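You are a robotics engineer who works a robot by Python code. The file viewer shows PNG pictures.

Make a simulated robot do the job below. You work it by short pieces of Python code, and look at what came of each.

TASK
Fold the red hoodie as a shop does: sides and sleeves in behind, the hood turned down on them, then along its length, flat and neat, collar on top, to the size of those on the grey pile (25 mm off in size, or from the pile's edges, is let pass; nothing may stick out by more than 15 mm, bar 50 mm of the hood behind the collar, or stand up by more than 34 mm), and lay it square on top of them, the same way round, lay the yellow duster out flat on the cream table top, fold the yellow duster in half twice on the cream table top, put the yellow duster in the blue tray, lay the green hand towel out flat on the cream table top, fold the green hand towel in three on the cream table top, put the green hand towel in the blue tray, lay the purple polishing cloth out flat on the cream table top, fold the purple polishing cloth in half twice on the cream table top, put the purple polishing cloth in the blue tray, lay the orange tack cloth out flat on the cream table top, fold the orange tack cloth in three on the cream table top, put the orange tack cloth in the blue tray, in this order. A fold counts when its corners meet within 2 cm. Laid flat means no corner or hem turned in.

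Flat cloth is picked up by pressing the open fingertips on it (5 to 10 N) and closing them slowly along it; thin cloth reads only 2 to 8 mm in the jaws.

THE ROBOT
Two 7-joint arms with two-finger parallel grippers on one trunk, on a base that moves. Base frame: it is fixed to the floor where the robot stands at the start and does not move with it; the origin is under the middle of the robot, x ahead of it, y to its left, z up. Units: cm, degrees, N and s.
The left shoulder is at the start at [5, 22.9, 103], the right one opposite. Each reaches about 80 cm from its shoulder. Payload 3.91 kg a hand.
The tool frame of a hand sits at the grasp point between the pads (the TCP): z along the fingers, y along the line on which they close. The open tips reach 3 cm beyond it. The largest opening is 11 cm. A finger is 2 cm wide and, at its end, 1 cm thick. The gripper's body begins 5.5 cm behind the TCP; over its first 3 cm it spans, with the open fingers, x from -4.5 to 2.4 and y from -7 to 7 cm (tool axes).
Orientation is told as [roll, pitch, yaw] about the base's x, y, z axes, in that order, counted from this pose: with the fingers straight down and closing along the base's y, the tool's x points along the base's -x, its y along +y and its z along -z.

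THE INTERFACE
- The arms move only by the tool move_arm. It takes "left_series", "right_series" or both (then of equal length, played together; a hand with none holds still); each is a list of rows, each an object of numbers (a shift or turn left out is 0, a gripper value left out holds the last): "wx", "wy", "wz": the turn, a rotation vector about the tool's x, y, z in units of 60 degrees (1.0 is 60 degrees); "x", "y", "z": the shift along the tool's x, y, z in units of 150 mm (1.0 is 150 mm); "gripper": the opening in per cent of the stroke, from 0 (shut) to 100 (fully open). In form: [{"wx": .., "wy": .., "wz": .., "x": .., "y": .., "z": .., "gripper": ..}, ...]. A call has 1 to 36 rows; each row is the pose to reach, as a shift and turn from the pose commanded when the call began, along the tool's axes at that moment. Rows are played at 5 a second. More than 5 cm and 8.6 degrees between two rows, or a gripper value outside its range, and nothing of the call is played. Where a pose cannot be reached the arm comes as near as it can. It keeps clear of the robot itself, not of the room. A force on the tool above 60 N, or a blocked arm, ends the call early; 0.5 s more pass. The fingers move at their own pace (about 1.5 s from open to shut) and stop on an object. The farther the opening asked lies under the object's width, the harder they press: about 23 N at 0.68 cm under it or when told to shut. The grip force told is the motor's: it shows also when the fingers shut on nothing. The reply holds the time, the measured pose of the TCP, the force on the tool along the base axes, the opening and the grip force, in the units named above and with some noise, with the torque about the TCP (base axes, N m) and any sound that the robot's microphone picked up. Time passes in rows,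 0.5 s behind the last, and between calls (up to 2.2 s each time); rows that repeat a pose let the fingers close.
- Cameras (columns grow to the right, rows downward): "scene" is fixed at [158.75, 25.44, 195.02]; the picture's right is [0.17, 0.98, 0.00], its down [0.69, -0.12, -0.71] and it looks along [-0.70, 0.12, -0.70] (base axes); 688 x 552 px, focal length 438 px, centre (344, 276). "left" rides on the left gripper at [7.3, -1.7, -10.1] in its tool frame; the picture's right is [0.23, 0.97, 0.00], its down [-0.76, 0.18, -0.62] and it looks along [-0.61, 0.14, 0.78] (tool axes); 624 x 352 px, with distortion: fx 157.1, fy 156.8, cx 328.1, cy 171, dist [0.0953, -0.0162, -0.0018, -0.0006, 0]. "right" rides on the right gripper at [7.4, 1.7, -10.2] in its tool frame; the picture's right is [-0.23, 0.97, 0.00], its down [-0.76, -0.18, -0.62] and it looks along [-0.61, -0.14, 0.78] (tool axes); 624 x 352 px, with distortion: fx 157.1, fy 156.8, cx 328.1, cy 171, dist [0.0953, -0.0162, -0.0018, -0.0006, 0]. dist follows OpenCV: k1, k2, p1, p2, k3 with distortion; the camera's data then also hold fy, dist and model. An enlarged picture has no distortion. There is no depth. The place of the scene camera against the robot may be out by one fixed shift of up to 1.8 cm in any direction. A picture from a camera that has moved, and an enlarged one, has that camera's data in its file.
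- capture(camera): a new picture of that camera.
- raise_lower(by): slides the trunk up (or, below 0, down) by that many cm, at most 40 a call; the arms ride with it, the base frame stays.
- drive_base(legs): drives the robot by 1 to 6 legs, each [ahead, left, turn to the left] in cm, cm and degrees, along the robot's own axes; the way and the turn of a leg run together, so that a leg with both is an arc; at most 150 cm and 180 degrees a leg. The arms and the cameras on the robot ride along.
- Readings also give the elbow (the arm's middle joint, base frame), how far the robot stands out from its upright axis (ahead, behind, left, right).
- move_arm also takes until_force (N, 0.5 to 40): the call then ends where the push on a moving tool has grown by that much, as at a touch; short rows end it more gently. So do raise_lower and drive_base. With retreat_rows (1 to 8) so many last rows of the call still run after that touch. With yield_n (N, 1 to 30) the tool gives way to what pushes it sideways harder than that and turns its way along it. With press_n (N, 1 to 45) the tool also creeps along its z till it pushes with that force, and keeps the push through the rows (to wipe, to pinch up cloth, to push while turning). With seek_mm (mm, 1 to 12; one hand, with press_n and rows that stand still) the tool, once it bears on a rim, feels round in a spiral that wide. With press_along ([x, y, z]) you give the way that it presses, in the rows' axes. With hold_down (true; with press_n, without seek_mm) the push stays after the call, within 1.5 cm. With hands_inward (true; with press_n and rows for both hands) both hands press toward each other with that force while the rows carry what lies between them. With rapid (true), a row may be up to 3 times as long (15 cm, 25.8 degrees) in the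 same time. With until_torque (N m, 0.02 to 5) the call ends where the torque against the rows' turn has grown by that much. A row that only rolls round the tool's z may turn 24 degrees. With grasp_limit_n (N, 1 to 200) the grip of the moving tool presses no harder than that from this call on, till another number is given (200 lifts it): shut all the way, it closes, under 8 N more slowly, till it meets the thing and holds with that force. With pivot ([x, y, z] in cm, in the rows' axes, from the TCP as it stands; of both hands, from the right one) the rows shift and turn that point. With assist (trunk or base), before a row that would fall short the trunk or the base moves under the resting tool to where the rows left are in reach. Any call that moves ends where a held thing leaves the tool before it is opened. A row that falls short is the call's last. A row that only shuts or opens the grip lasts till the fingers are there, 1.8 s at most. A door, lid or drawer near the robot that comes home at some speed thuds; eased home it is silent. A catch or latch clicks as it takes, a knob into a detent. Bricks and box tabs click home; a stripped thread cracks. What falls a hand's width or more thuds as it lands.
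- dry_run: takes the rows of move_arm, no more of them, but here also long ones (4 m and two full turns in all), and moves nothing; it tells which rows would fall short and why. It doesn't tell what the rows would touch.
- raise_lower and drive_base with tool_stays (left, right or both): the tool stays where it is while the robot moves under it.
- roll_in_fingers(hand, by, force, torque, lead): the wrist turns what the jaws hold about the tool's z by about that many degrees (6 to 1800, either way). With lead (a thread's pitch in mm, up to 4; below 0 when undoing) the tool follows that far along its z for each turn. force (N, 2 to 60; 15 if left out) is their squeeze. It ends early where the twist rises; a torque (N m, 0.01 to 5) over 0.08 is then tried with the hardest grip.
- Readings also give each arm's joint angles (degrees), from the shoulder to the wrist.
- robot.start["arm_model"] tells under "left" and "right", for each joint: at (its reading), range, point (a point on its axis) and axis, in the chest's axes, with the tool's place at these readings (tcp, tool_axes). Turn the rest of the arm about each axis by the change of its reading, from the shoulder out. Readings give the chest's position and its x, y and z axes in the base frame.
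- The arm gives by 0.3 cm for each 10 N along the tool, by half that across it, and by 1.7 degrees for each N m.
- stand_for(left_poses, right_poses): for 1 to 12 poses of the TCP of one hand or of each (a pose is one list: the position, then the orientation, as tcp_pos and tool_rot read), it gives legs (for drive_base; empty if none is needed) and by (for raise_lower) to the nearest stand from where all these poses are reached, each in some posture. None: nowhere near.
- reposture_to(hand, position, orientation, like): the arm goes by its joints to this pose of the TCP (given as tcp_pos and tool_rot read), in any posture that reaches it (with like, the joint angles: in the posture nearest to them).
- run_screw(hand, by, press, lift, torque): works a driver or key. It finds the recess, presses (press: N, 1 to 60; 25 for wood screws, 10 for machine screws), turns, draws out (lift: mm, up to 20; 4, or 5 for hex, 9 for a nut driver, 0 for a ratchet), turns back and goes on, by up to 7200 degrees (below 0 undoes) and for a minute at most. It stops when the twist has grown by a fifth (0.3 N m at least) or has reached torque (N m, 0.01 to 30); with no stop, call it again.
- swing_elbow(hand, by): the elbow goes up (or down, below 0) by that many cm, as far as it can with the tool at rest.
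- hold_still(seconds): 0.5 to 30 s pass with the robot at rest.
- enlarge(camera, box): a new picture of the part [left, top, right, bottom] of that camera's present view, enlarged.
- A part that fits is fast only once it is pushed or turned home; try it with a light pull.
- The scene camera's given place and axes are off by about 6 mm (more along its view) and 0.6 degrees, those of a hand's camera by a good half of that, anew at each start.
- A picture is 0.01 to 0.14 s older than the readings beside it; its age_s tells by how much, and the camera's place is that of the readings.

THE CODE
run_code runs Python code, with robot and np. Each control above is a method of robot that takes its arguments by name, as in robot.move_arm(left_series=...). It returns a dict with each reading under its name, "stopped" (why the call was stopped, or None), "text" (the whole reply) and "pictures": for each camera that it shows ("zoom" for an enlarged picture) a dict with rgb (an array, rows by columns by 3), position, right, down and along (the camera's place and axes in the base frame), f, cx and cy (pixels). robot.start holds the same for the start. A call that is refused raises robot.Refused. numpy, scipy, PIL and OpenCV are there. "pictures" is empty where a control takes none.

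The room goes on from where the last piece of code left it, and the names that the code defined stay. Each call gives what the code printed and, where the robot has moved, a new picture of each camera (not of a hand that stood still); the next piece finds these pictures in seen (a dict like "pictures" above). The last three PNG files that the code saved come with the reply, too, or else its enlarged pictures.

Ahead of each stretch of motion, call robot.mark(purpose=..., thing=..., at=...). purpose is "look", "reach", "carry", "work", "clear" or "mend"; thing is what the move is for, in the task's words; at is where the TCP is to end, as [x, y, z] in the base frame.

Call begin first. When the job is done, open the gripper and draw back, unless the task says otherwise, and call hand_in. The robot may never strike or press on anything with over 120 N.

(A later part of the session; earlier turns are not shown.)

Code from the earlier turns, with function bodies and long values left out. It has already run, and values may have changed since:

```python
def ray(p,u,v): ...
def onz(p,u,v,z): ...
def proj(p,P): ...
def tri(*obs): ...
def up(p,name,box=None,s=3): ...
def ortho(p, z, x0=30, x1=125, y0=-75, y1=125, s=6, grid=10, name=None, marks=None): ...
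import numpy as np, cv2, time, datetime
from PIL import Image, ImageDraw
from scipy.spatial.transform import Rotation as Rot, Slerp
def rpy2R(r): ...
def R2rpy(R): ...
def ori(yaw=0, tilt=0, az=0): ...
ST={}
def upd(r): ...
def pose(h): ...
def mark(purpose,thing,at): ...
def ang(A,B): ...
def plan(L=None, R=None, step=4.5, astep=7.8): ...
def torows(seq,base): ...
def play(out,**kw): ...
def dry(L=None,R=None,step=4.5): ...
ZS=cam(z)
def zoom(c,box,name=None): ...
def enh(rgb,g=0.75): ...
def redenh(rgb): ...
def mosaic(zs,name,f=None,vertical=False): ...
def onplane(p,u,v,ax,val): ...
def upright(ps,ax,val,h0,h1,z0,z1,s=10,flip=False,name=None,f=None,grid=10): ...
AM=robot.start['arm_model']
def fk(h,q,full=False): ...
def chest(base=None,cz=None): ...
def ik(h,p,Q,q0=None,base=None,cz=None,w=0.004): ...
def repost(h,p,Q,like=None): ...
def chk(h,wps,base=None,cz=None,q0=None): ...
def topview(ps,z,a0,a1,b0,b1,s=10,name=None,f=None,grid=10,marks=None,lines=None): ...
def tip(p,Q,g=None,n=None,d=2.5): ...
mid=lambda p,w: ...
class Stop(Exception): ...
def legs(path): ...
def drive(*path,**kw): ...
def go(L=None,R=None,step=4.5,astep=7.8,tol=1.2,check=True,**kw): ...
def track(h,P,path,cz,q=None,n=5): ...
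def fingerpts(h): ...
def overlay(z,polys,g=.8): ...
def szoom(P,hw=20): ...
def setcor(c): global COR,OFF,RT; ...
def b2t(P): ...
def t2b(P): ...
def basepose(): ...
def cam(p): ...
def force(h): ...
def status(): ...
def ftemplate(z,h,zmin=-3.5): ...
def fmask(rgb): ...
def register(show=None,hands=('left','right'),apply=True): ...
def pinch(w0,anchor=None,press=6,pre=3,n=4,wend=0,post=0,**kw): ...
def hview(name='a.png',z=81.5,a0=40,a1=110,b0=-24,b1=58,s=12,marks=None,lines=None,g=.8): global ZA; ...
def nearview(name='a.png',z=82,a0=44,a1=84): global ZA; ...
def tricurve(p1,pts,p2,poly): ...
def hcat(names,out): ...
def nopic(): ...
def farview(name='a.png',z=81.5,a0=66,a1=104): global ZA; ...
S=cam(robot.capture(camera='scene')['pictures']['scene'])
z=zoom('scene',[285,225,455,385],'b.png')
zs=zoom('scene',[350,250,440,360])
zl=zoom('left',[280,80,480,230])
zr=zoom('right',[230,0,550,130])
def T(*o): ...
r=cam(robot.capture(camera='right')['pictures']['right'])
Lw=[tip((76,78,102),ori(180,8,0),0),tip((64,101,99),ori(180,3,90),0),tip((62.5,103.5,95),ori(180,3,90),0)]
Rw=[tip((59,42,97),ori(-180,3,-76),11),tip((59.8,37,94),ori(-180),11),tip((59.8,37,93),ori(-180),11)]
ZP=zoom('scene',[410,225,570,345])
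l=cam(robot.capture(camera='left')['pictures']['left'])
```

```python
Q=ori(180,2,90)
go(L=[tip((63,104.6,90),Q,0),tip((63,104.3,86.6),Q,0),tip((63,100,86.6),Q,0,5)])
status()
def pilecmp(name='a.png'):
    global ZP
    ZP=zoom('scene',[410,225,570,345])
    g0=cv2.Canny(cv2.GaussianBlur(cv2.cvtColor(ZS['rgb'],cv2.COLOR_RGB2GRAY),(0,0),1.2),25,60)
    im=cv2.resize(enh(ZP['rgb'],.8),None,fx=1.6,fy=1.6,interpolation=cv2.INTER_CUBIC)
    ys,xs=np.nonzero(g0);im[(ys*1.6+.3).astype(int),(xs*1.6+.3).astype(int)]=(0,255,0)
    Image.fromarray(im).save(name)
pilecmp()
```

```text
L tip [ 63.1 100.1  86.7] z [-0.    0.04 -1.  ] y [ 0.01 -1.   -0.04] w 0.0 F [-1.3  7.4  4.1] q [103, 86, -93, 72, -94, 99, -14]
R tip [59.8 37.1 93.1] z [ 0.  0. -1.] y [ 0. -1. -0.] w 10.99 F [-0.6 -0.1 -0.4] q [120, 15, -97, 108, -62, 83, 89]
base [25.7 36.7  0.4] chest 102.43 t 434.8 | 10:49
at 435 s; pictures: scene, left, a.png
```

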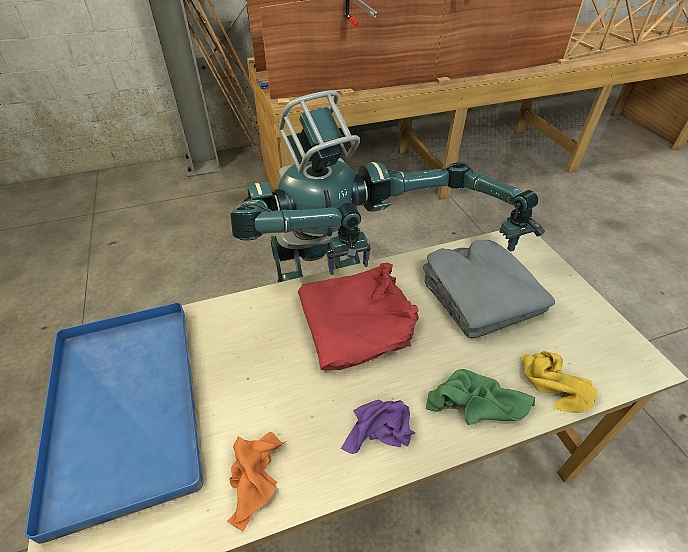

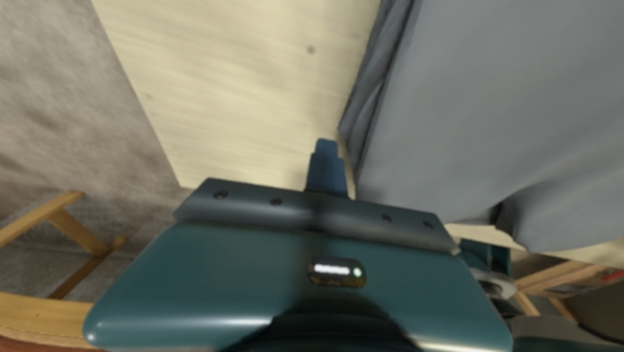

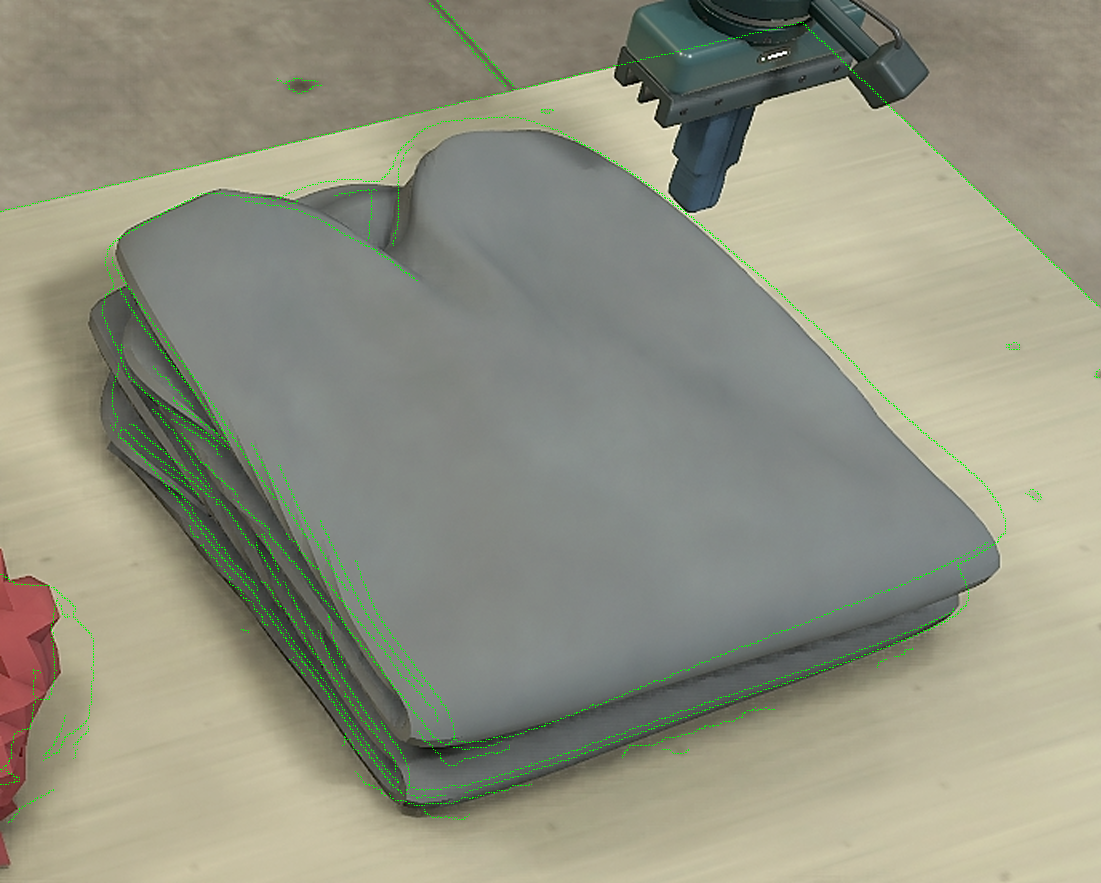

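```python
LP1=cam(robot.capture(camera='left')['pictures']['left'])
mark('reach','red hoodie',[83.8,37,88])
Lw=[tip((63.5,102.5,89),ori(180,2,90),0),tip((67,101,99),ori(180,3,45),5),tip((82,82,106),ori(180,0,0),11)]
go(L=Lw)
status()
LP2=cam(robot.capture(camera='left')['pictures']['left'])
ZP=zoom('scene',[410,225,570,345])
Image.fromarray(cv2.resize(LP2['rgb'],None,fx=2,fy=2,interpolation=cv2.INTER_CUBIC)).save('b.png')
Image.fromarray(cv2.resize(enh(ZP['rgb'],.8),None,fx=1.6,fy=1.6,interpolation=cv2.INTER_CUBIC)).save('a.png')
A=topview([LP2],87,50,100,58,108,s=12,name='c.png',grid=5);print(LP2['position'])
```

```text
L tip [ 81.5  82.4 105.6] z [ 0.  0. -1.] y [-0. -1.  0.] w 11.0 F [-0.1 -0.2 -0.3] q [116, 23, -95, 1, -95, 114, -24]
R tip [59.8 37.1 93. ] z [ 0.  0. -1.] y [ 0. -1. -0.] w 10.99 F [ 0.4 -0.9  0. ] q [120, 15, -97, 108, -62, 83, 89]
base [25.7 36.7  0.4] chest 102.36 t 438.3 | 10:49
[ 88.71790478  83.80246211 118.09      ]
at 438 s; pictures: scene, left, b.png, a.png, c.png
```

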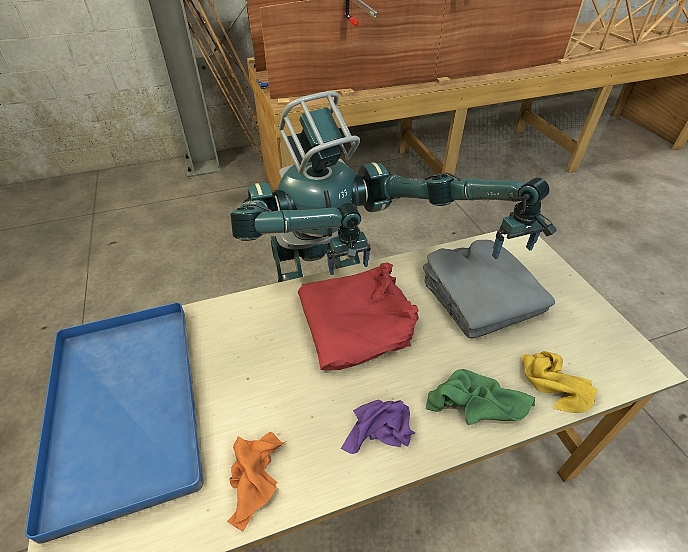

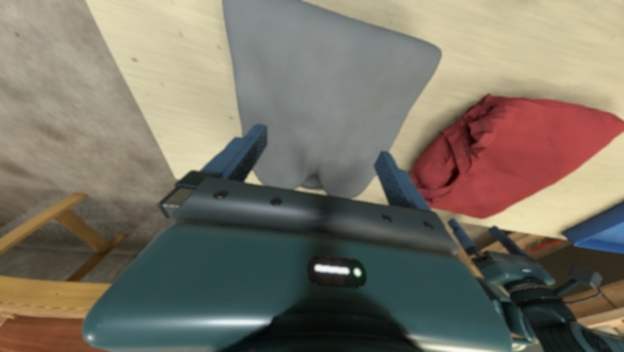

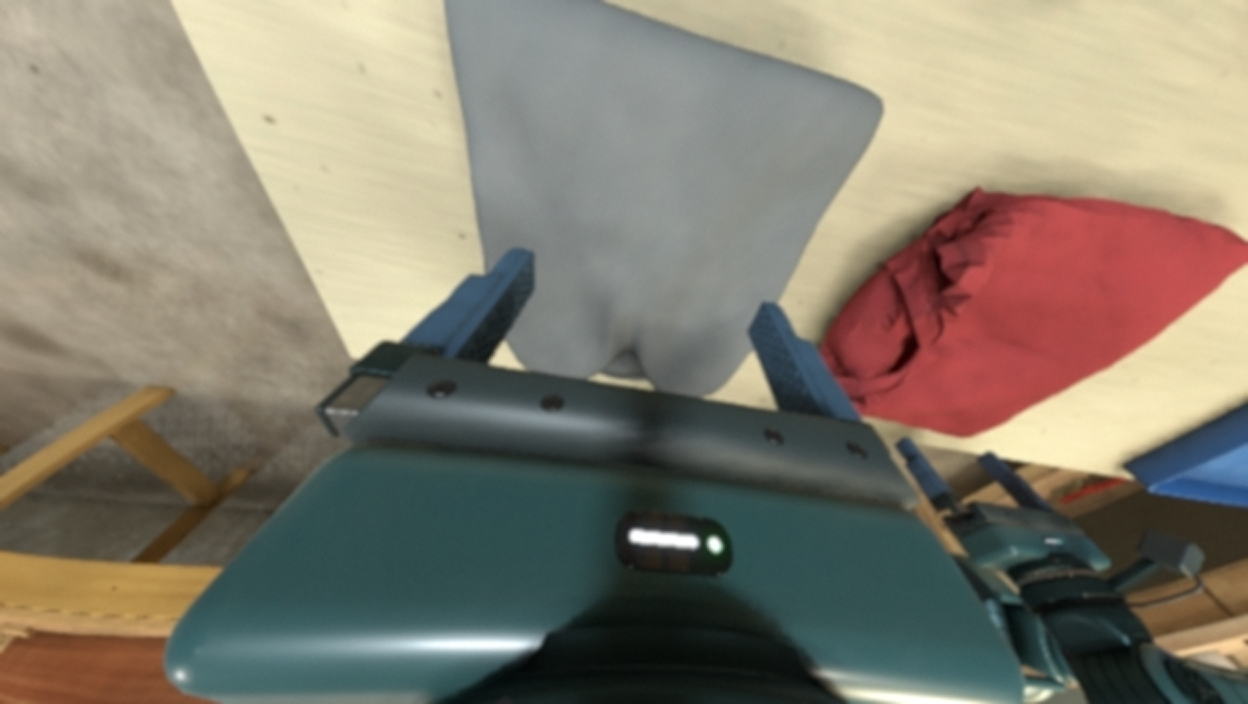

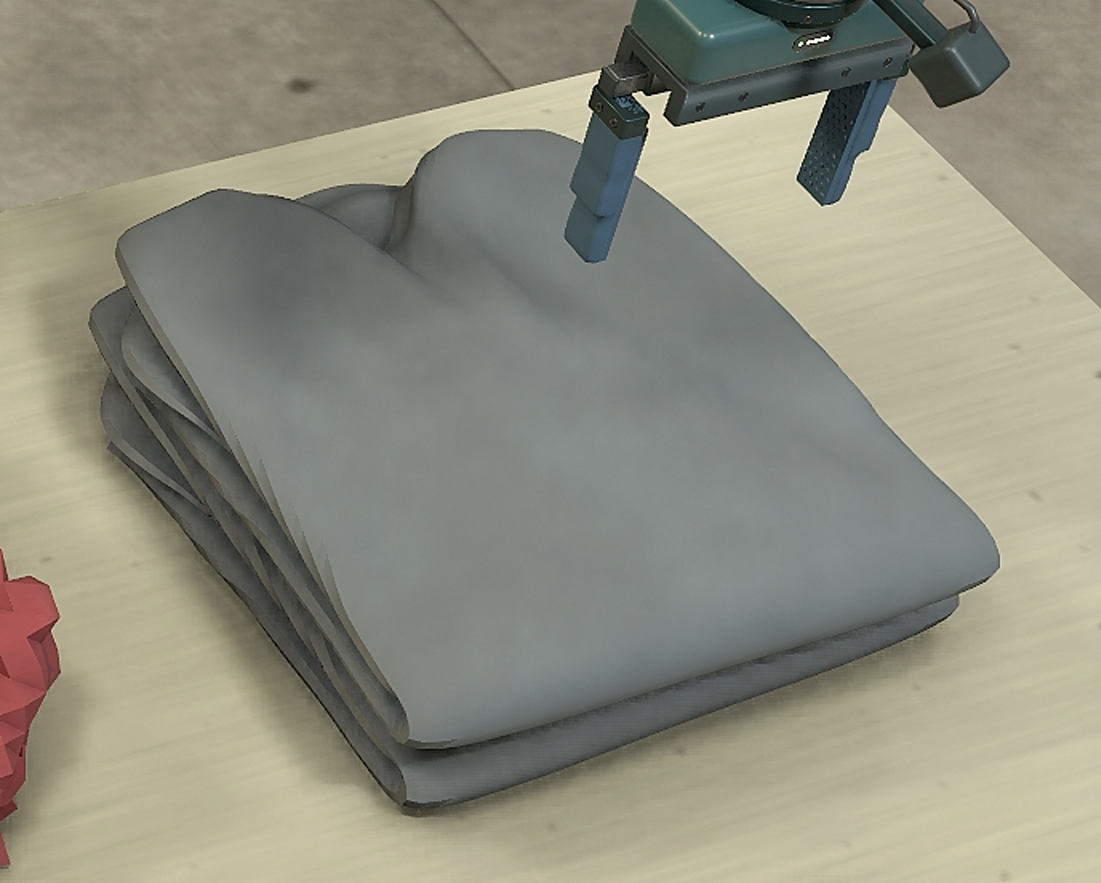

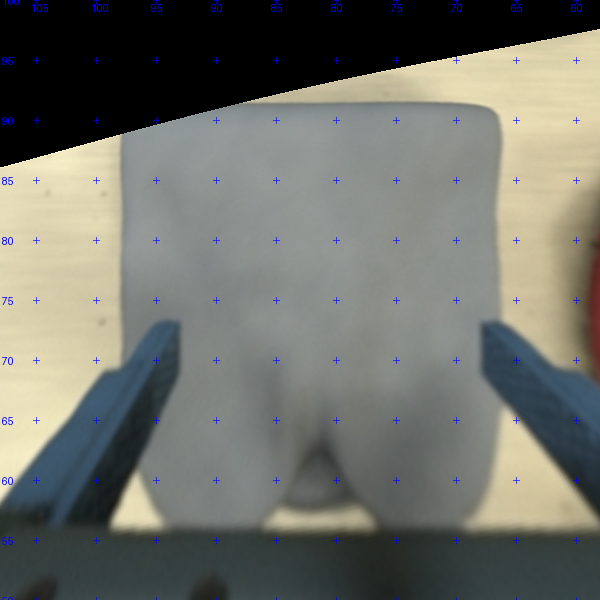

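```python
mark('reach','red hoodie',[83.3,37,88])
Lw=[tip((79,62,100),ori(180,3,0),11),tip((83.3,39,93),ori(180,0,0),11),tip((83.3,37,86),ori(180,0,0),11)]
Rw=[(None,None,11),tip((60,37,91),ori(-180),11),tip((60.3,37,86),ori(-180),11)]
chk('left',Lw)
def rotw(w,c0,c1,phi):
    Rz=Rot.from_euler('z',phi,degrees=True).as_matrix()
    return (Rz@(w[0]-np.r_[c0,0])+np.r_[c1,0],Rz@w[1],w[2],None)
c0=np.array([71.8,36]);c1=np.array([54,37])
for h,w in(('left',Lw[-1]),('right',Rw[-1])):
    w=(w[0]-[0,0,3],w[1],w[2])
    q=ik(h,w[0],w[1],[100,20,-80,70,-86,90,50] if h=='left' else None)[0]
    chk(h,[rotw(w,c0,c0+(c1-c0)*s,90*s) for s in np.linspace(0,1,5)],q0=q)
```

```text
l [ 79.  62. 102.] [113  39 -91  75 -78 105  37] err 0.0 elbow [ 54.  78. 112.]
l [83. 39. 96.] [104   1 -92  46 -79  98  45] err 0.0 elbow [ 61.  59. 110.]
l [83. 37. 88.] [ 98   0 -95  48 -81  92  47] err 0.0 elbow [ 62.  58. 106.]
l [83. 37. 86.] [ 92   0 -89  49 -90  92  48] err 0.0 elbow [ 62.  58. 103.]
l [78. 42. 86.] [ 92  16 -88  77 -89  92  83] err 0.0 elbow [ 61.  67. 103.]
l [70. 45. 86.] [ 92  29 -88 100 -88  92 116] err 0.0 elbow [ 59.  73. 103.]
l [62. 48. 86.] [ 92  38 -88 121 -87  92 151] err 0.0 elbow [ 56.  77. 103.]
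l [53. 48. 86.] [ 149   17 -141  139  -56   39  169] err 0.0 elbow [ 48.  67. 127.]
r [60. 37. 86.] [ 111   15 -106  112  -74   73   93] err 0.0 elbow [ 60.   8. 113.]
r [56. 33. 86.] [ 112   23 -106  125  -77   73   76] err 0.0 elbow [ 59.   4. 113.]
r [54. 29. 86.] [ 112   30 -105  134  -79   74   55] err 0.0 elbow [ 57.   0. 112.]
r [53. 27. 86.] [ 111   36 -105  138  -80   76   32] err 0.0 elbow [ 56.  -3. 111.]
r [53. 26. 86.] [ 110   39 -104  139  -80   77    8] err 0.0 elbow [ 55.  -4. 111.]
at 438 s; pictures: none, as the robot has not moved
```

```python
print(np.array(AM['left']['range']).tolist(),np.array(AM['right']['range']).tolist())
for yl in (180,0):
    print('left yaw',yl)
    w=tip((83.3,37,83),ori(yl),11)
    q=ik('left',w[0],w[1],[100,20,-80,70,-86,90,50 if yl else -130])[0]
    q=chk('left',[rotw(w,c0,c0,90*s) for s in np.linspace(0,1,3)],q0=q)
    for cz in (102.4,):
        chk('left',[tip((50,48,92),ori(yl+90,20,0)),tip((42,48,90),ori(yl+90,45,0)),tip((38,48,83),ori(yl+90,70,0)),tip((45,48,81.5),ori(yl+90,70,0))],base=[0,36.7,0],cz=cz,q0=q)
w=tip((60.3,37,83),ori(-180),11)
q=chk('right',[rotw(w,c0,c0,90*s) for s in np.linspace(0,1,3)])
chk('right',[tip((50,24,92),ori(-90,20,0)),tip((42,24,90),ori(-90,45,0)),tip((38,24,83),ori(-90,70,0)),tip((45,24,81.5),ori(-90,70,0))],base=[0,36.7,0],q0=q);
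```

```text
[[-66.0, 170.0], [-23.0, 147.0], [-147.0, 147.0], [2.0, 144.0], [-164.0, 164.0], [-115.0, 115.0], [-172.0, 172.0]] [[-66.0, 170.0], [-23.0, 147.0], [-147.0, 147.0], [2.0, 144.0], [-164.0, 164.0], [-115.0, 115.0], [-172.0, 172.0]]
left yaw 180
l [83. 37. 86.] [ 92   0 -89  49 -90  92  48] err 0.0 elbow [ 62.  58. 103.]
l [79. 45. 86.] [ 92  20 -88  75 -89  92 100] err 0.0 elbow [ 61.  68. 103.]
l [71. 48. 86.] [ 92  32 -89 101 -88  92 158] err 0.0 elbow [ 58.  75. 103.]
l [49. 48. 94.] [101  34 -85 105 -97  91 160] err 0.0 elbow [ 31.  75. 108.]
l [40. 48. 92.] [  68   35  -62  140 -140  112  169] err 0.7 elbow [30. 76. 93.]
l [36. 48. 84.] [  65   36  -76  141 -161  107  169] err 10.8 elbow [29. 76. 92.]
l [43. 48. 82.] [  66   44  -78  138 -161   93  169] err 9.2 elbow [27. 80. 93.]
left yaw 0
l [83. 37. 86.] [  92    0  -89   49  -90   92 -132] err 0.0 elbow [ 62.  58. 103.]
l [79. 45. 86.] [ 92  20 -88  75 -89  92 -80] err 0.0 elbow [ 61.  68. 103.]
l [71. 48. 86.] [ 92  32 -89 101 -88  92 -22] err 0.0 elbow [ 58.  75. 103.]
l [49. 48. 94.] [101  34 -85 105 -97  91 -20] err 0.0 elbow [ 31.  76. 108.]
l [40. 48. 92.] [  97   40  -89  140 -127   97    8] err 0.0 elbow [ 30.  78. 105.]
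l [36. 48. 84.] [ 104    5 -139  141 -160  112   60] err 3.0 elbow [ 36.  61. 109.]
l [43. 48. 82.] [ 113    9 -144  136 -161   95   59] err 0.8 elbow [ 34.  63. 113.]
r [60. 37. 86.] [ 111   15 -106  112  -74   73   93] err 0.0 elbow [ 60.   8. 113.]
r [63. 29. 86.] [ 109   31 -107  117  -78   77   38] err 0.0 elbow [ 57.  -0. 111.]
r [71. 24. 86.] [ 105   34 -106  103  -79   81  -24] err 0.0 elbow [ 57.  -2. 109.]
r [49. 24. 94.] [ 115   36 -103  106  -89   80  -21] err 0.0 elbow [ 29.  -3. 113.]
r [40. 24. 92.] [ 112   42 -104  141 -124   86   12] err 0.1 elbow [ 28.  -5. 111.]
r [36. 24. 84.] [ 105    6 -142  141 -161  111   62] err 3.7 elbow [ 36.  12. 109.]
r [43. 24. 82.] [ 113   11 -144  137 -161   95   58] err 1.6 elbow [ 34.   9. 113.]
at 438 s; pictures: none, as the robot has not moved
```

```python
for nm,(u,v) in dict(benchleg=(888/2,395/2),benchleg2=(808/2,305/2),leg3=(1150/2,342/2),column=(408/2,350/2)).items(): print(nm,onz(S,u,v,0).round())
print([ (k,v) for k,v in ST.items() if 'stand' in k or 'out' in k])
Lw=[tip((78,64,101),ori(120,3,0),11),tip((83,43,95),ori(25,0,0),11),tip((84.1,37,90),ori(0,0,0),11),tip((84.1,37,86),ori(0,0,0),11)]
Rw=[(None,None,11),(None,None,11),tip((59.6,37,90),ori(-180),11),tip((59.6,37,86),ori(-180),11)]
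chk('left',Lw)
dry(L=Lw,R=Rw);
```

```text
benchleg [-83. 166.   0.]
benchleg2 [-157.  166.    0.]
leg3 [-82. 288.   0.]
column [-177.   -6.    0.]
[('stands out', [65.9, 29.5, 52.9, 34.4]), ("right joints allow a turn about the tool's z of", [130.0, -270.0]), ("left joints allow a turn about the tool's z of", [140.0, -190.0]), ('left hand out of reach, approached as far as the arm can', 'row 10 (row 10: joint 4, 6 at its end (1 is at the shoulder); short by 0.6 cm and 0.0 degrees)'), ('right hand out of reach, approached as far as the arm can', "row 3 (row 3: the arm would meet the robot's body; short by 3.5 cm and 1.0 degrees)")]
l [ 78.  64. 103.] [112  42 -87  76 -80 108 -24] err 0.0 elbow [ 53.  79. 112.]
l [83. 43. 98.] [ 104    8  -87   52  -82  102 -110] err 0.0 elbow [ 61.  62. 110.]
l [84. 37. 92.] [  99   -3  -88   40  -85   98 -136] err 0.0 elbow [ 61.  56. 107.]
l [84. 37. 88.] [  95   -2  -90   43  -86   94 -135] err 0.0 elbow [ 62.  57. 105.]
dry 26 rows: every row is in reach
at 438 s; pictures: scene
```

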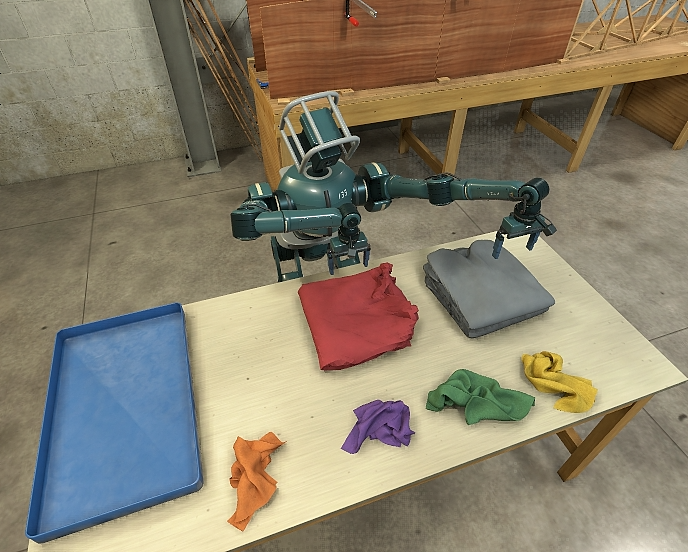

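```python
Lw[-1]=tip((84.1,37,85),ori(0,0,0),11);Rw[-1]=tip((59.6,37,85),ori(-180),11)
go(L=Lw,R=Rw); status()
def slide(phi,dc,n,press=6,pre=0):
    c=(pose('left')[0][:2]+pose('right')[0][:2])/2;out={}
    for h in('left','right'):
        p,Q=pose(h)
        out[h]=[(p,Q,None)]*pre+[rotw((p,Q,None),c,c+np.array(dc)*s,phi*s)[:3] for s in np.arange(1,n+1)/n]
    return play(out,press_n=press)
mark('work','red hoodie: slide it round on the table',[71,49,85])
r=slide(20,[0,0],6,pre=2);status()
z=zoom('scene',[285,225,455,385],'b.png')
hview('a.png',z=82,a0=44,a1=100,b0=0,b1=64);
```

```text
L tip [84.3 36.7 85.2] z [ 0. -0. -1.] y [-0.  1. -0.] w 11.01 F [-0.5 -0.3  1.4] q [96, -2, -93, 43, -84, 92, -135]
R tip [59.7 36.9 85.4] z [ 0.  0. -1.] y [ 0. -1.  0.] w 10.97 F [0.2 0.5 1.3] q [113, 14, -104, 112, -72, 75, 93]
base [25.7 36.7  0.4] chest 102.49 t 444.3 | 10:51
L tip [83.4 41.  84.1] z [ 0.  0. -1.] y [-0.34  0.94  0.  ] w 10.97 F [ 1.  -1.9  1.5] q [95, 8, -94, 55, -84, 90, -113]
R tip [60.2 32.7 84.6] z [-0.  0. -1.] y [ 0.33 -0.94 -0.  ] w 10.97 F [-0.4  2.3  2.3] q [111, 22, -104, 117, -75, 76, 71]
base [25.7 36.7  0.4] chest 102.48 t 446.6 | 10:52
at 448 s; pictures: scene, right, left, b.png, a.png
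```

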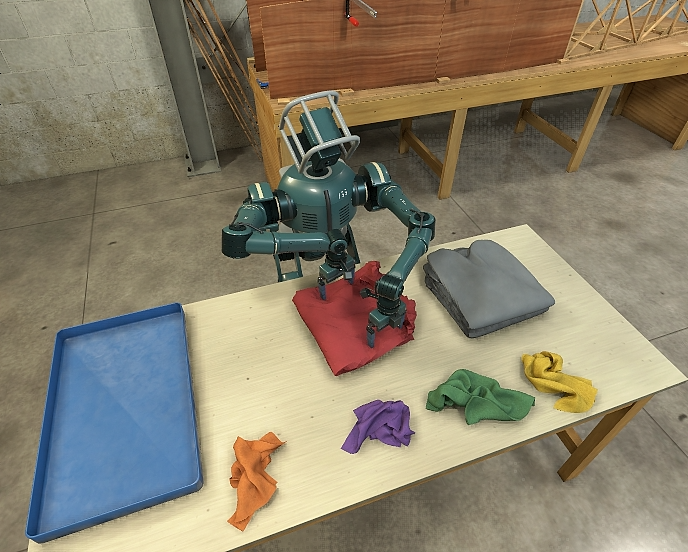

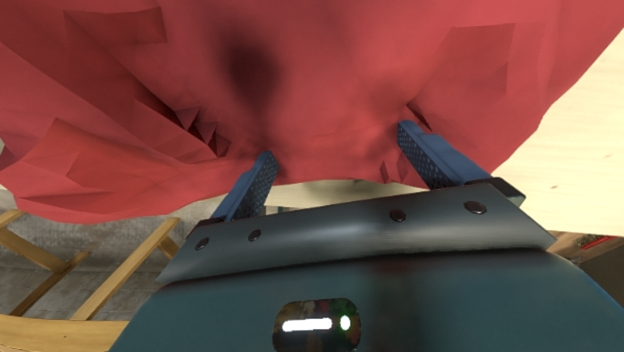

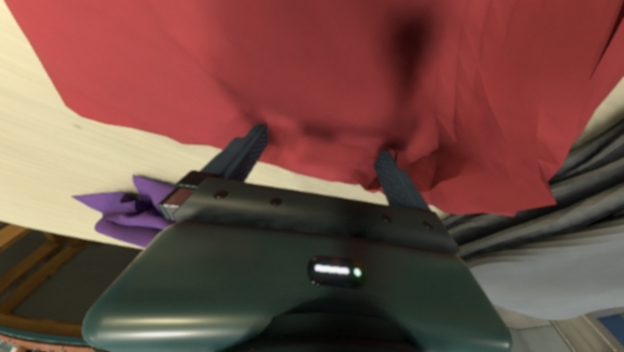

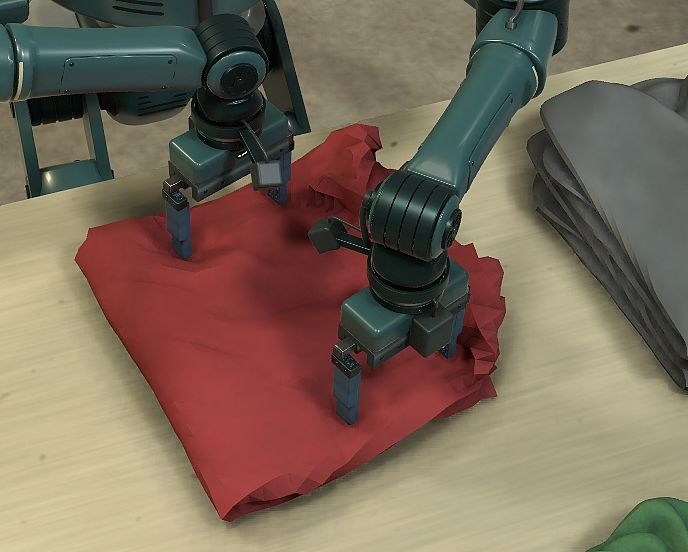

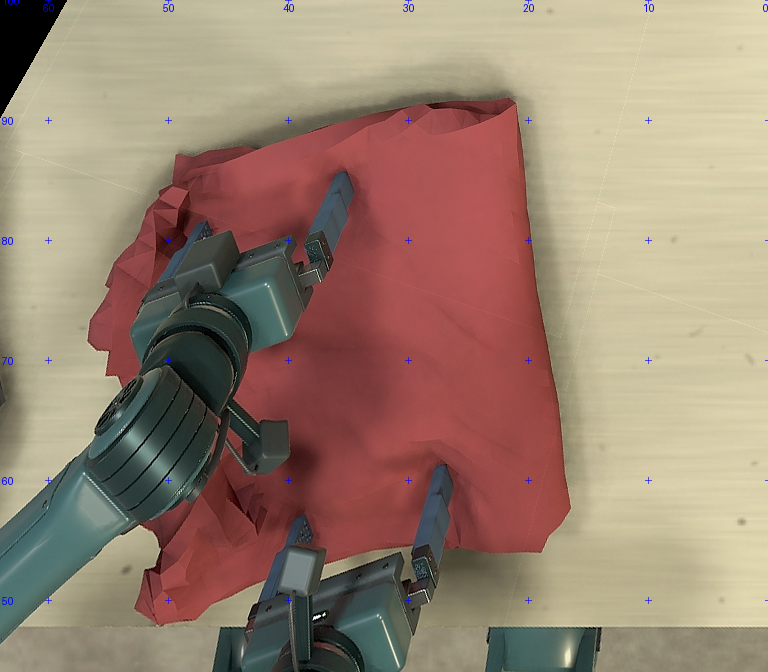

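```python
out={}
for h in('left','right'):
    p,Q=pose(h);out[h]=[(p-[0,0,d],Q,None) for d in(.6,1.1,1.4,1.4,1.4)]
play(out,press_n=7);status()
r=slide(20,[0,0],6,press=7);status()
z=zoom('scene',[285,225,455,385],'b.png')
hview('a.png',z=82,a0=44,a1=100,b0=0,b1=64);
```

```text
L tip [83.5 41.  83.3] z [ 0.  0. -1.] y [-0.34  0.94  0.  ] w 10.98 F [ 1.5 -0.7  8.4] q [95, 8, -94, 55, -84, 90, -113]
R tip [60.3 32.8 84. ] z [ 0.  0. -1.] y [ 0.34 -0.94  0.  ] w 10.96 F [-0.7  0.3  6.9] q [110, 22, -105, 117, -76, 76, 71]
base [25.7 36.7  0.4] chest 102.54 t 449.1 | 10:54
L tip [81.5 44.7 83.4] z [ 0.01  0.01 -1.  ] y [-0.64  0.77  0.  ] w 10.89 F [ 2.6 -1.4  6.6] q [95, 17, -95, 68, -84, 89, -90]
R tip [62.3 29.2 84. ] z [-0.01  0.   -1.  ] y [ 0.64 -0.77 -0.01] w 10.96 F [-1.9  2.8  5.9] q [109, 30, -104, 117, -77, 78, 44]
base [25.7 36.7  0.4] chest 102.54 t 451.1 | 10:54
at 452 s; pictures: scene, right, left, b.png, a.png
```

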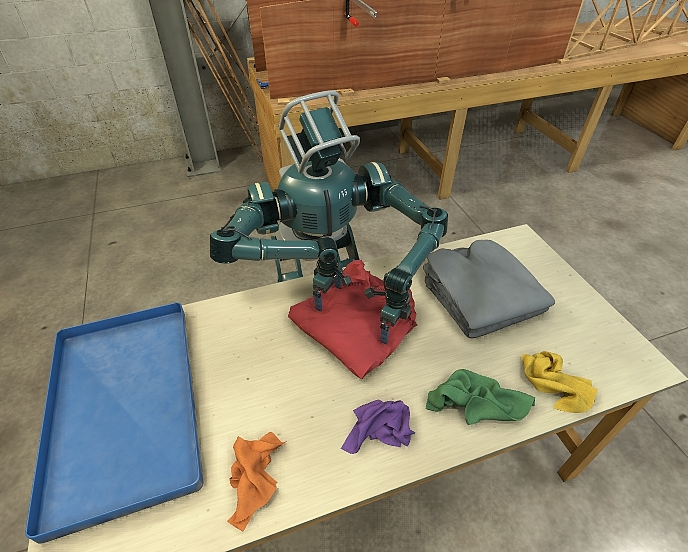

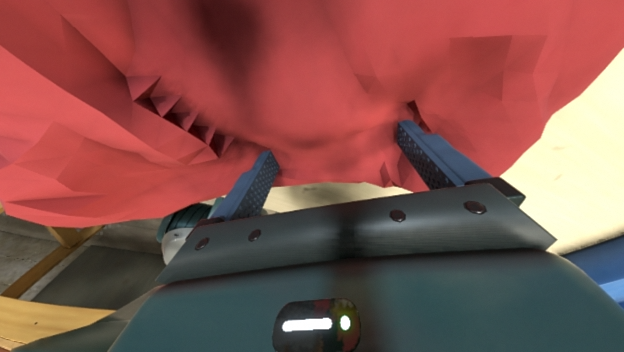

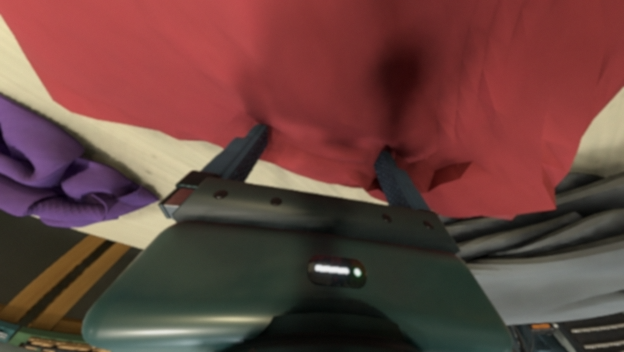

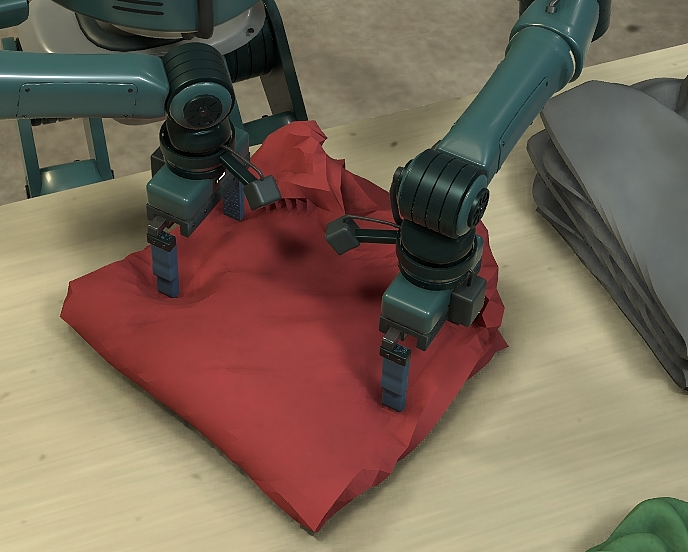

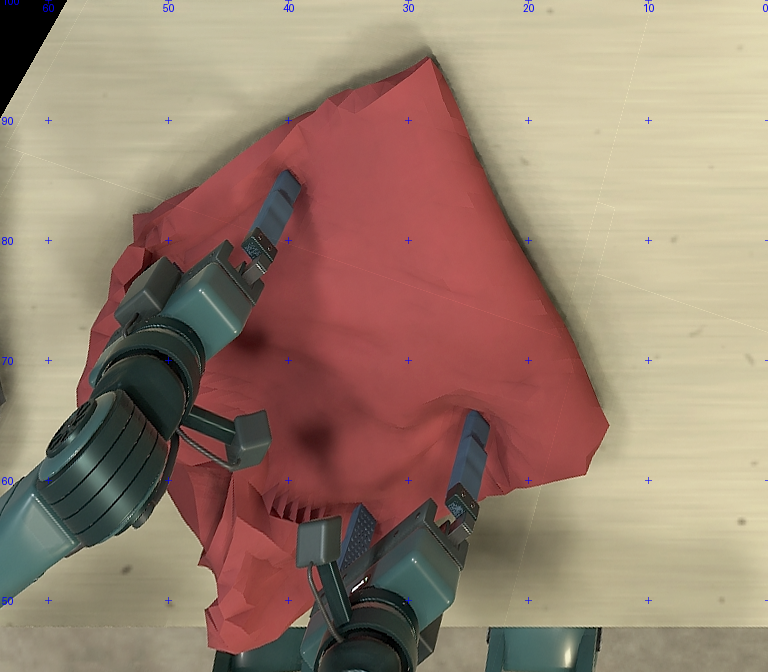

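```python
r=slide(64,[0,0],16,press=7);status()
z=zoom('scene',[285,225,455,385],'b.png')
hview('a.png',z=82,a0=44,a1=100,b0=0,b1=64);
```

```text
L tip [69.3 49.  83.1] z [-0.01 -0.   -1.  ] y [-0.97 -0.24  0.01] w 10.88 F [2.8 0.6 6.6] q [98, 37, -96, 106, -84, 88, -8]
R tip [74.5 24.7 83.8] z [-0.01 -0.01 -1.  ] y [ 0.97  0.24 -0.01] w 10.97 F [-3.6 -2.4  6.7] q [102, 30, -101, 91, -80, 85, -43]
base [25.7 36.7  0.4] chest 102.54 t 455.7 | 10:57
at 459 s; pictures: scene, right, left, b.png, a.png
```

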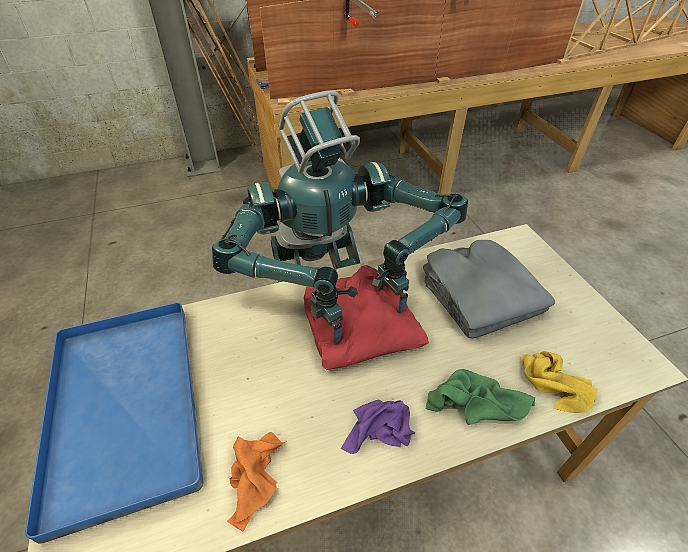

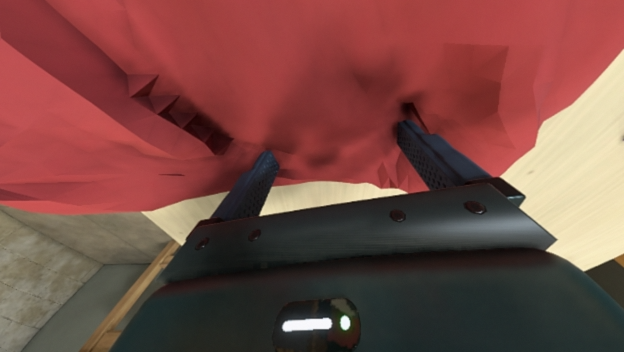

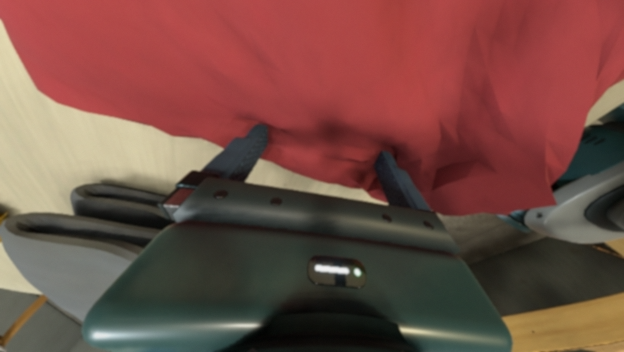

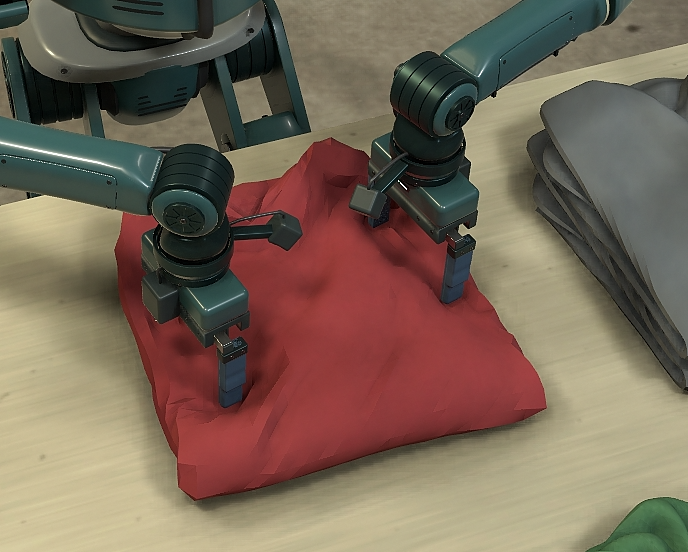

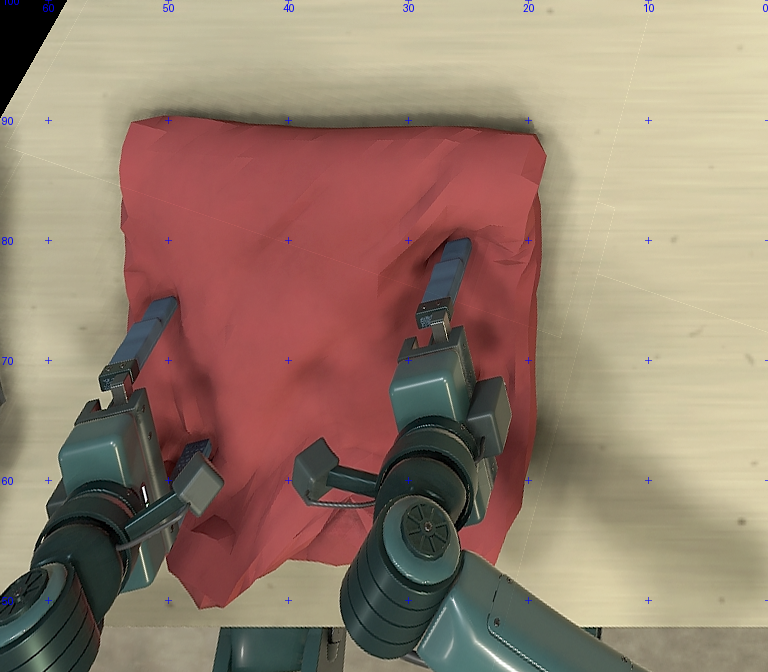

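```python
mark('work','red hoodie: draw it to the table edge',[51,49,85.6])
drive([25.7-18.3,36.7,0.4]);status()
z=zoom('scene',[275,200,445,360],'b.png')
hview('a.png',z=82,a0=30,a1=86,b0=0,b1=64);
```

```text
L tip [51.3 49.  83.1] z [-0.01 -0.   -1.  ] y [-0.97 -0.24  0.01] w 10.99 F [3.5 0.1 4.9] q [98, 37, -96, 106, -84, 87, -8]
R tip [56.9 24.7 83.8] z [-0.   -0.01 -1.  ] y [ 0.97  0.24 -0.  ] w 10.98 F [1.9 0.1 6.4] q [102, 30, -101, 91, -80, 85, -43]
base [ 8.1 36.1  0.3] chest 102.54 t 471.7 | 11:04
at 473 s; pictures: scene, right, left, b.png, a.png
```

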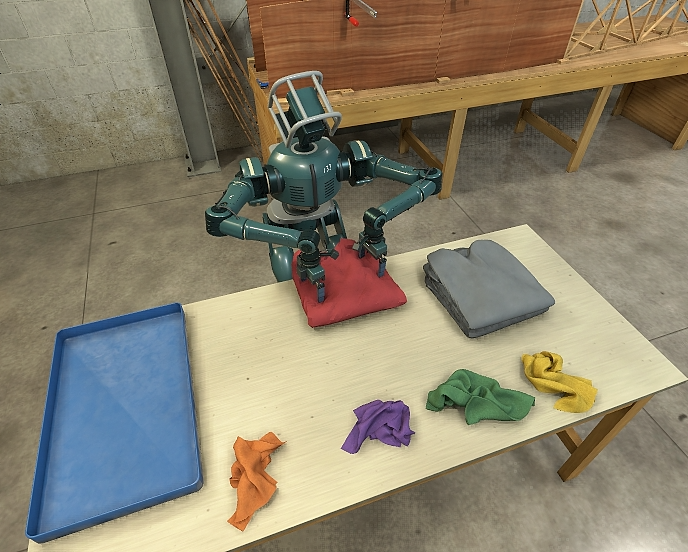

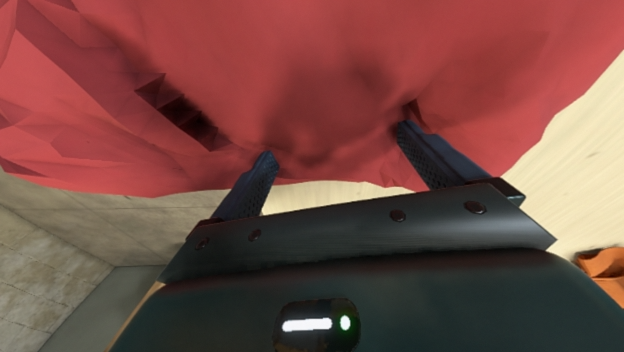

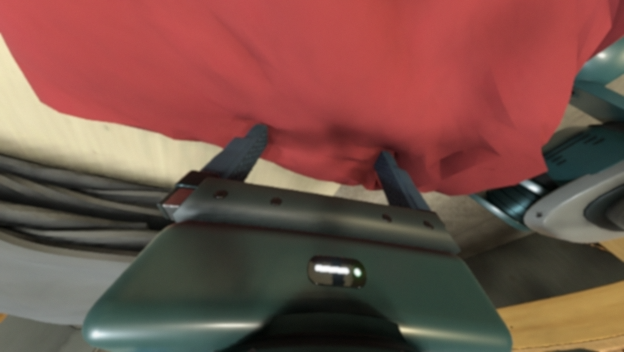

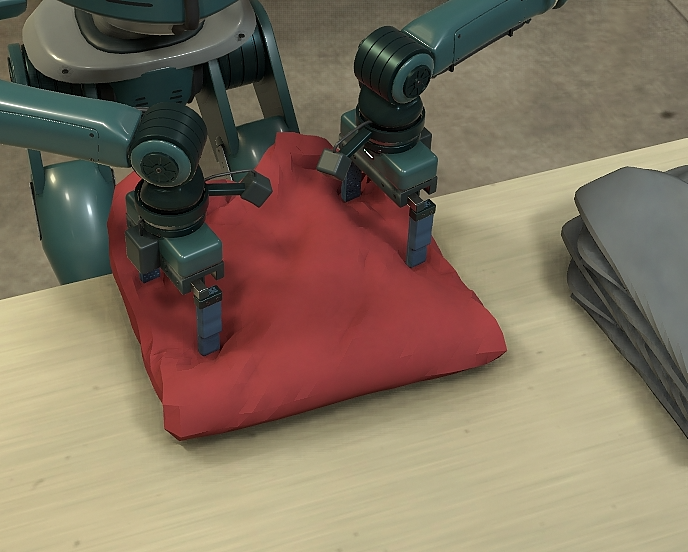

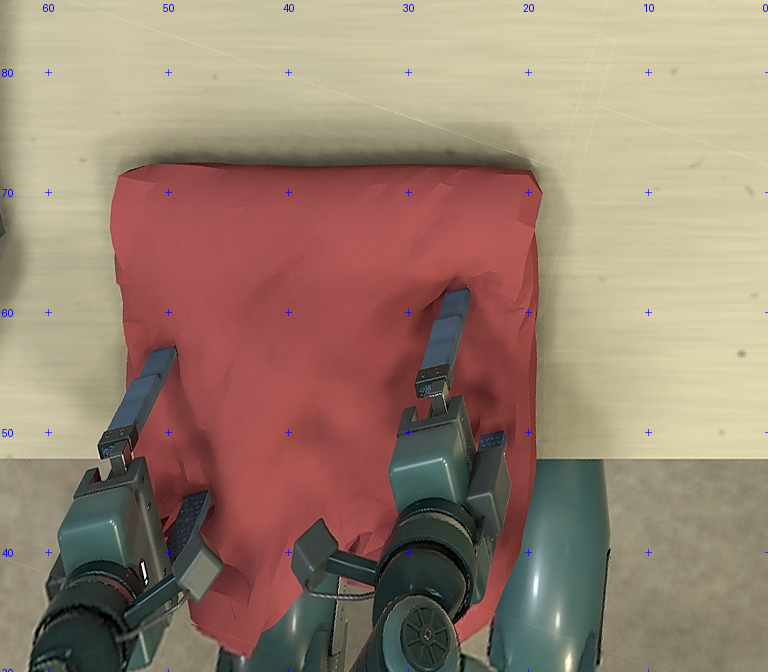

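```python
for base_a,cz in((-8,102.5),(-14,102.5),(-2,114),(-8,112)):
    print('base',base_a,'cz',cz)
    q=chk('right',[tip((44,24,95),ori(-90,25,0)),tip((33,23.5,90),ori(-90,55,0)),tip((32,23.5,83),ori(-90,75,0)),tip((45,23.5,81.3),ori(-90,75,0)),tip((50,23.5,105),ori(-90,60,0)),tip((52,23.5,122),ori(-90,50,0))],base=[base_a,36.3,0],cz=cz)
print(ST['stands out'])
```

```text
base -8 cz 102.5
r [43. 24. 97.] [113  35 -97 103 -93  83 -22] err 0.0 elbow [ 22.  -3. 113.]
r [31. 24. 91.] [ 104   37 -102  141 -137   95   16] err 3.0 elbow [ 22.  -4. 108.]
r [30. 24. 84.] [ 107    4 -144  141 -161  112   64] err 2.2 elbow [ 27.  12. 110.]
r [43. 24. 82.] [ 113   11 -144  122 -161   85   53] err 3.4 elbow [ 26.   9. 113.]
r [ 48.  24. 106.] [ 138   32 -123  111 -117   59   -1] err 0.0 elbow [ 16.  -2. 122.]
r [ 50.  24. 124.] [ 139   23 -105   72  -86   76  -42] err 0.0 elbow [ 17.   3. 124.]
base -14 cz 102.5
r [43. 24. 97.] [111  30 -98  88 -93  80 -31] err 0.0 elbow [ 17.  -0. 112.]
r [31. 24. 91.] [ 101   43 -102  137 -142   87    9] err 0.0 elbow [ 15.  -6. 107.]
r [30. 24. 84.] [ 114    9 -144  136 -161   98   59] err 2.3 elbow [ 20.   9. 114.]
r [43. 24. 82.] [ 112   12 -144  110 -161   74   49] err 3.4 elbow [ 20.   8. 112.]
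r [ 48.  24. 106.] [ 133   27 -124   97 -115   52   -7] err 0.0 elbow [ 13.   1. 121.]
r [ 50.  24. 124.] [ 133   15 -104   53  -85   73  -52] err 0.0 elbow [ 14.   7. 123.]
base -2 cz 114
r [43. 24. 97.] [ 100   40 -100  121 -110   79   -6] err 0.0 elbow [ 28.  -5. 118.]
r [31. 24. 91.] [  93   18 -131  141 -161  105   45] err 4.2 elbow [ 33.   5. 114.]
r [30. 24. 84.] [  91    1 -144  133 -161  112   64] err 7.6 elbow [ 34.  14. 113.]
r [43. 24. 82.] [  93    3 -144  116 -161  100   58] err 6.9 elbow [ 34.  13. 114.]
r [ 48.  24. 106.] [ 131   32 -130  129 -138   66   24] err 0.0 elbow [ 25.  -2. 131.]
r [ 50.  24. 124.] [ 140   35 -110  105  -96   71  -19] err 0.0 elbow [ 21.  -3. 134.]
base -8 cz 112
r [43. 24. 97.] [ 103   36 -101  108 -105   76  -16] err 0.0 elbow [ 23.  -3. 117.]
r [31. 24. 91.] [  94   35 -120  141 -161   94   27] err 1.2 elbow [ 24.  -3. 113.]
r [30. 24. 84.] [  95    2 -144  131 -161  112   63] err 5.3 elbow [ 28.  14. 113.]
r [43. 24. 82.] [  98    6 -144  109 -161   88   54] err 6.4 elbow [ 28.  11. 115.]
r [ 48.  24. 106.] [ 133   28 -133  116 -133   56   18] err 0.0 elbow [ 19.   0. 130.]
r [ 50.  24. 124.] [ 137   28 -112   89  -92   66  -28] err 0.0 elbow [ 17.   0. 132.]
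[56.0, 29.5, 45.9, 43.1]
at 473 s; pictures: none, as the robot has not moved
```

```python
def Rz(d): return Rot.from_euler('z',d,degrees=True).as_matrix()
def Ry(d): return Rot.from_euler('y',d,degrees=True).as_matrix()
RG=np.array(AM['right']['range'])
def margin(q): return float(np.min(np.minimum(q-RG[:,0],RG[:,1]-q)))
def sols(h,w,base,cz,n=25,seed=0):
    rs=np.random.RandomState(seed);out=[]
    for i in range(n):
        q0=rs.uniform(RG[:,0]*.7,RG[:,1]*.7);q,e,pts=ik(h,w[0],w[1],q0,base,cz,w=.002)
        if e<.3: out.append((margin(q),q,pts[3]))
    out.sort(key=lambda x:-x[0]);return out
for az in(0,30):
  for base_a in(-4,-12):
    w=tip((45,23.5,81.3),Rz(az)@ori(-90,72,0))
    print('az',az,'base',base_a)
    for m,q,el in sols('right',w,[base_a,36.3,0],102.5)[:7]: print('  ',round(m),q.round().astype(int),el.round())
```

```text
az 0 base -4
   14 [ 25  35 -55 130 -23 -78 155] [13. -3. 79.]
   14 [  1   9 -28 130 -27 -63 120] [ 3. 10. 72.]
   14 [ -5  -3 -21 130 -25 -57 106] [ 1. 16. 72.]
   11 [ -8 -12 -17 130 -24 -53  96] [-1. 20. 72.]
   11 [ -8 -12 -17 130 -23 -53  95] [-1. 21. 72.]
   11 [  2  11 -29 130 153  64 -57] [ 4.  8. 72.]
   10 [  5  16 -33 130 154  67 -51] [ 6.  6. 73.]
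az 0 base -12
   25 [ 11   2 -21 115 -21 -58 114] [ 1. 13. 72.]
   19 [ 34  31 -53 115 -15 -70 153] [ 9. -1. 80.]
   17 [  9  -6 -16 115 -20 -55 104] [-0. 17. 72.]
   12 [  7 -11 -13 115 -20 -53  98] [-1. 20. 73.]
   7 [  6 -16  -9 115 -19 -51  92] [-2. 22. 73.]
   5 [ 10  -2 -18 115 159  56 -72] [ 0. 15. 72.]
   5 [ 12   5 -23 115 159  59 -63] [ 2. 12. 73.]
az 30 base -4
   15 [  -1   16   -8  129 -149   53 -100] [ 3.  5. 73.]
   15 [  -2    2   -1  129 -147   61 -116] [ 2. 13. 71.]
   15 [  -1   13   -7  129 -148   55 -104] [ 3.  7. 72.]
   15 [ 29  58 -54 129   3 -37 148] [ 11. -12.  87.]
   15 [  2  27 -15 129  28 -48  92] [ 4. -0. 75.]
   15 [  0  19 -10 129  31 -52  83] [ 3.  4. 73.]
   15 [  2  27 -15 129  28 -47  93] [ 4. -0. 75.]
az 30 base -12
   31 [ 40  50 -57 113  15 -31 138] [ 8. -9. 87.]
   31 [ 17  27 -21 113  33 -44  91] [ 3. -0. 76.]
   31 [ 14  18 -13 113  34 -49  80] [ 2.  4. 74.]
   31 [ 15  21 -15 113  34 -48  84] [ 2.  3. 75.]
   31 [ 15  22 -16 113  34 -47  85] [ 2.  2. 75.]
   31 [ 13  17 -12 113  35 -50  79] [ 2.  5. 74.]
   28 [ 12   5  -3 113  34 -57  66] [ 2. 11. 73.]
at 473 s; pictures: none, as the robot has not moved
```

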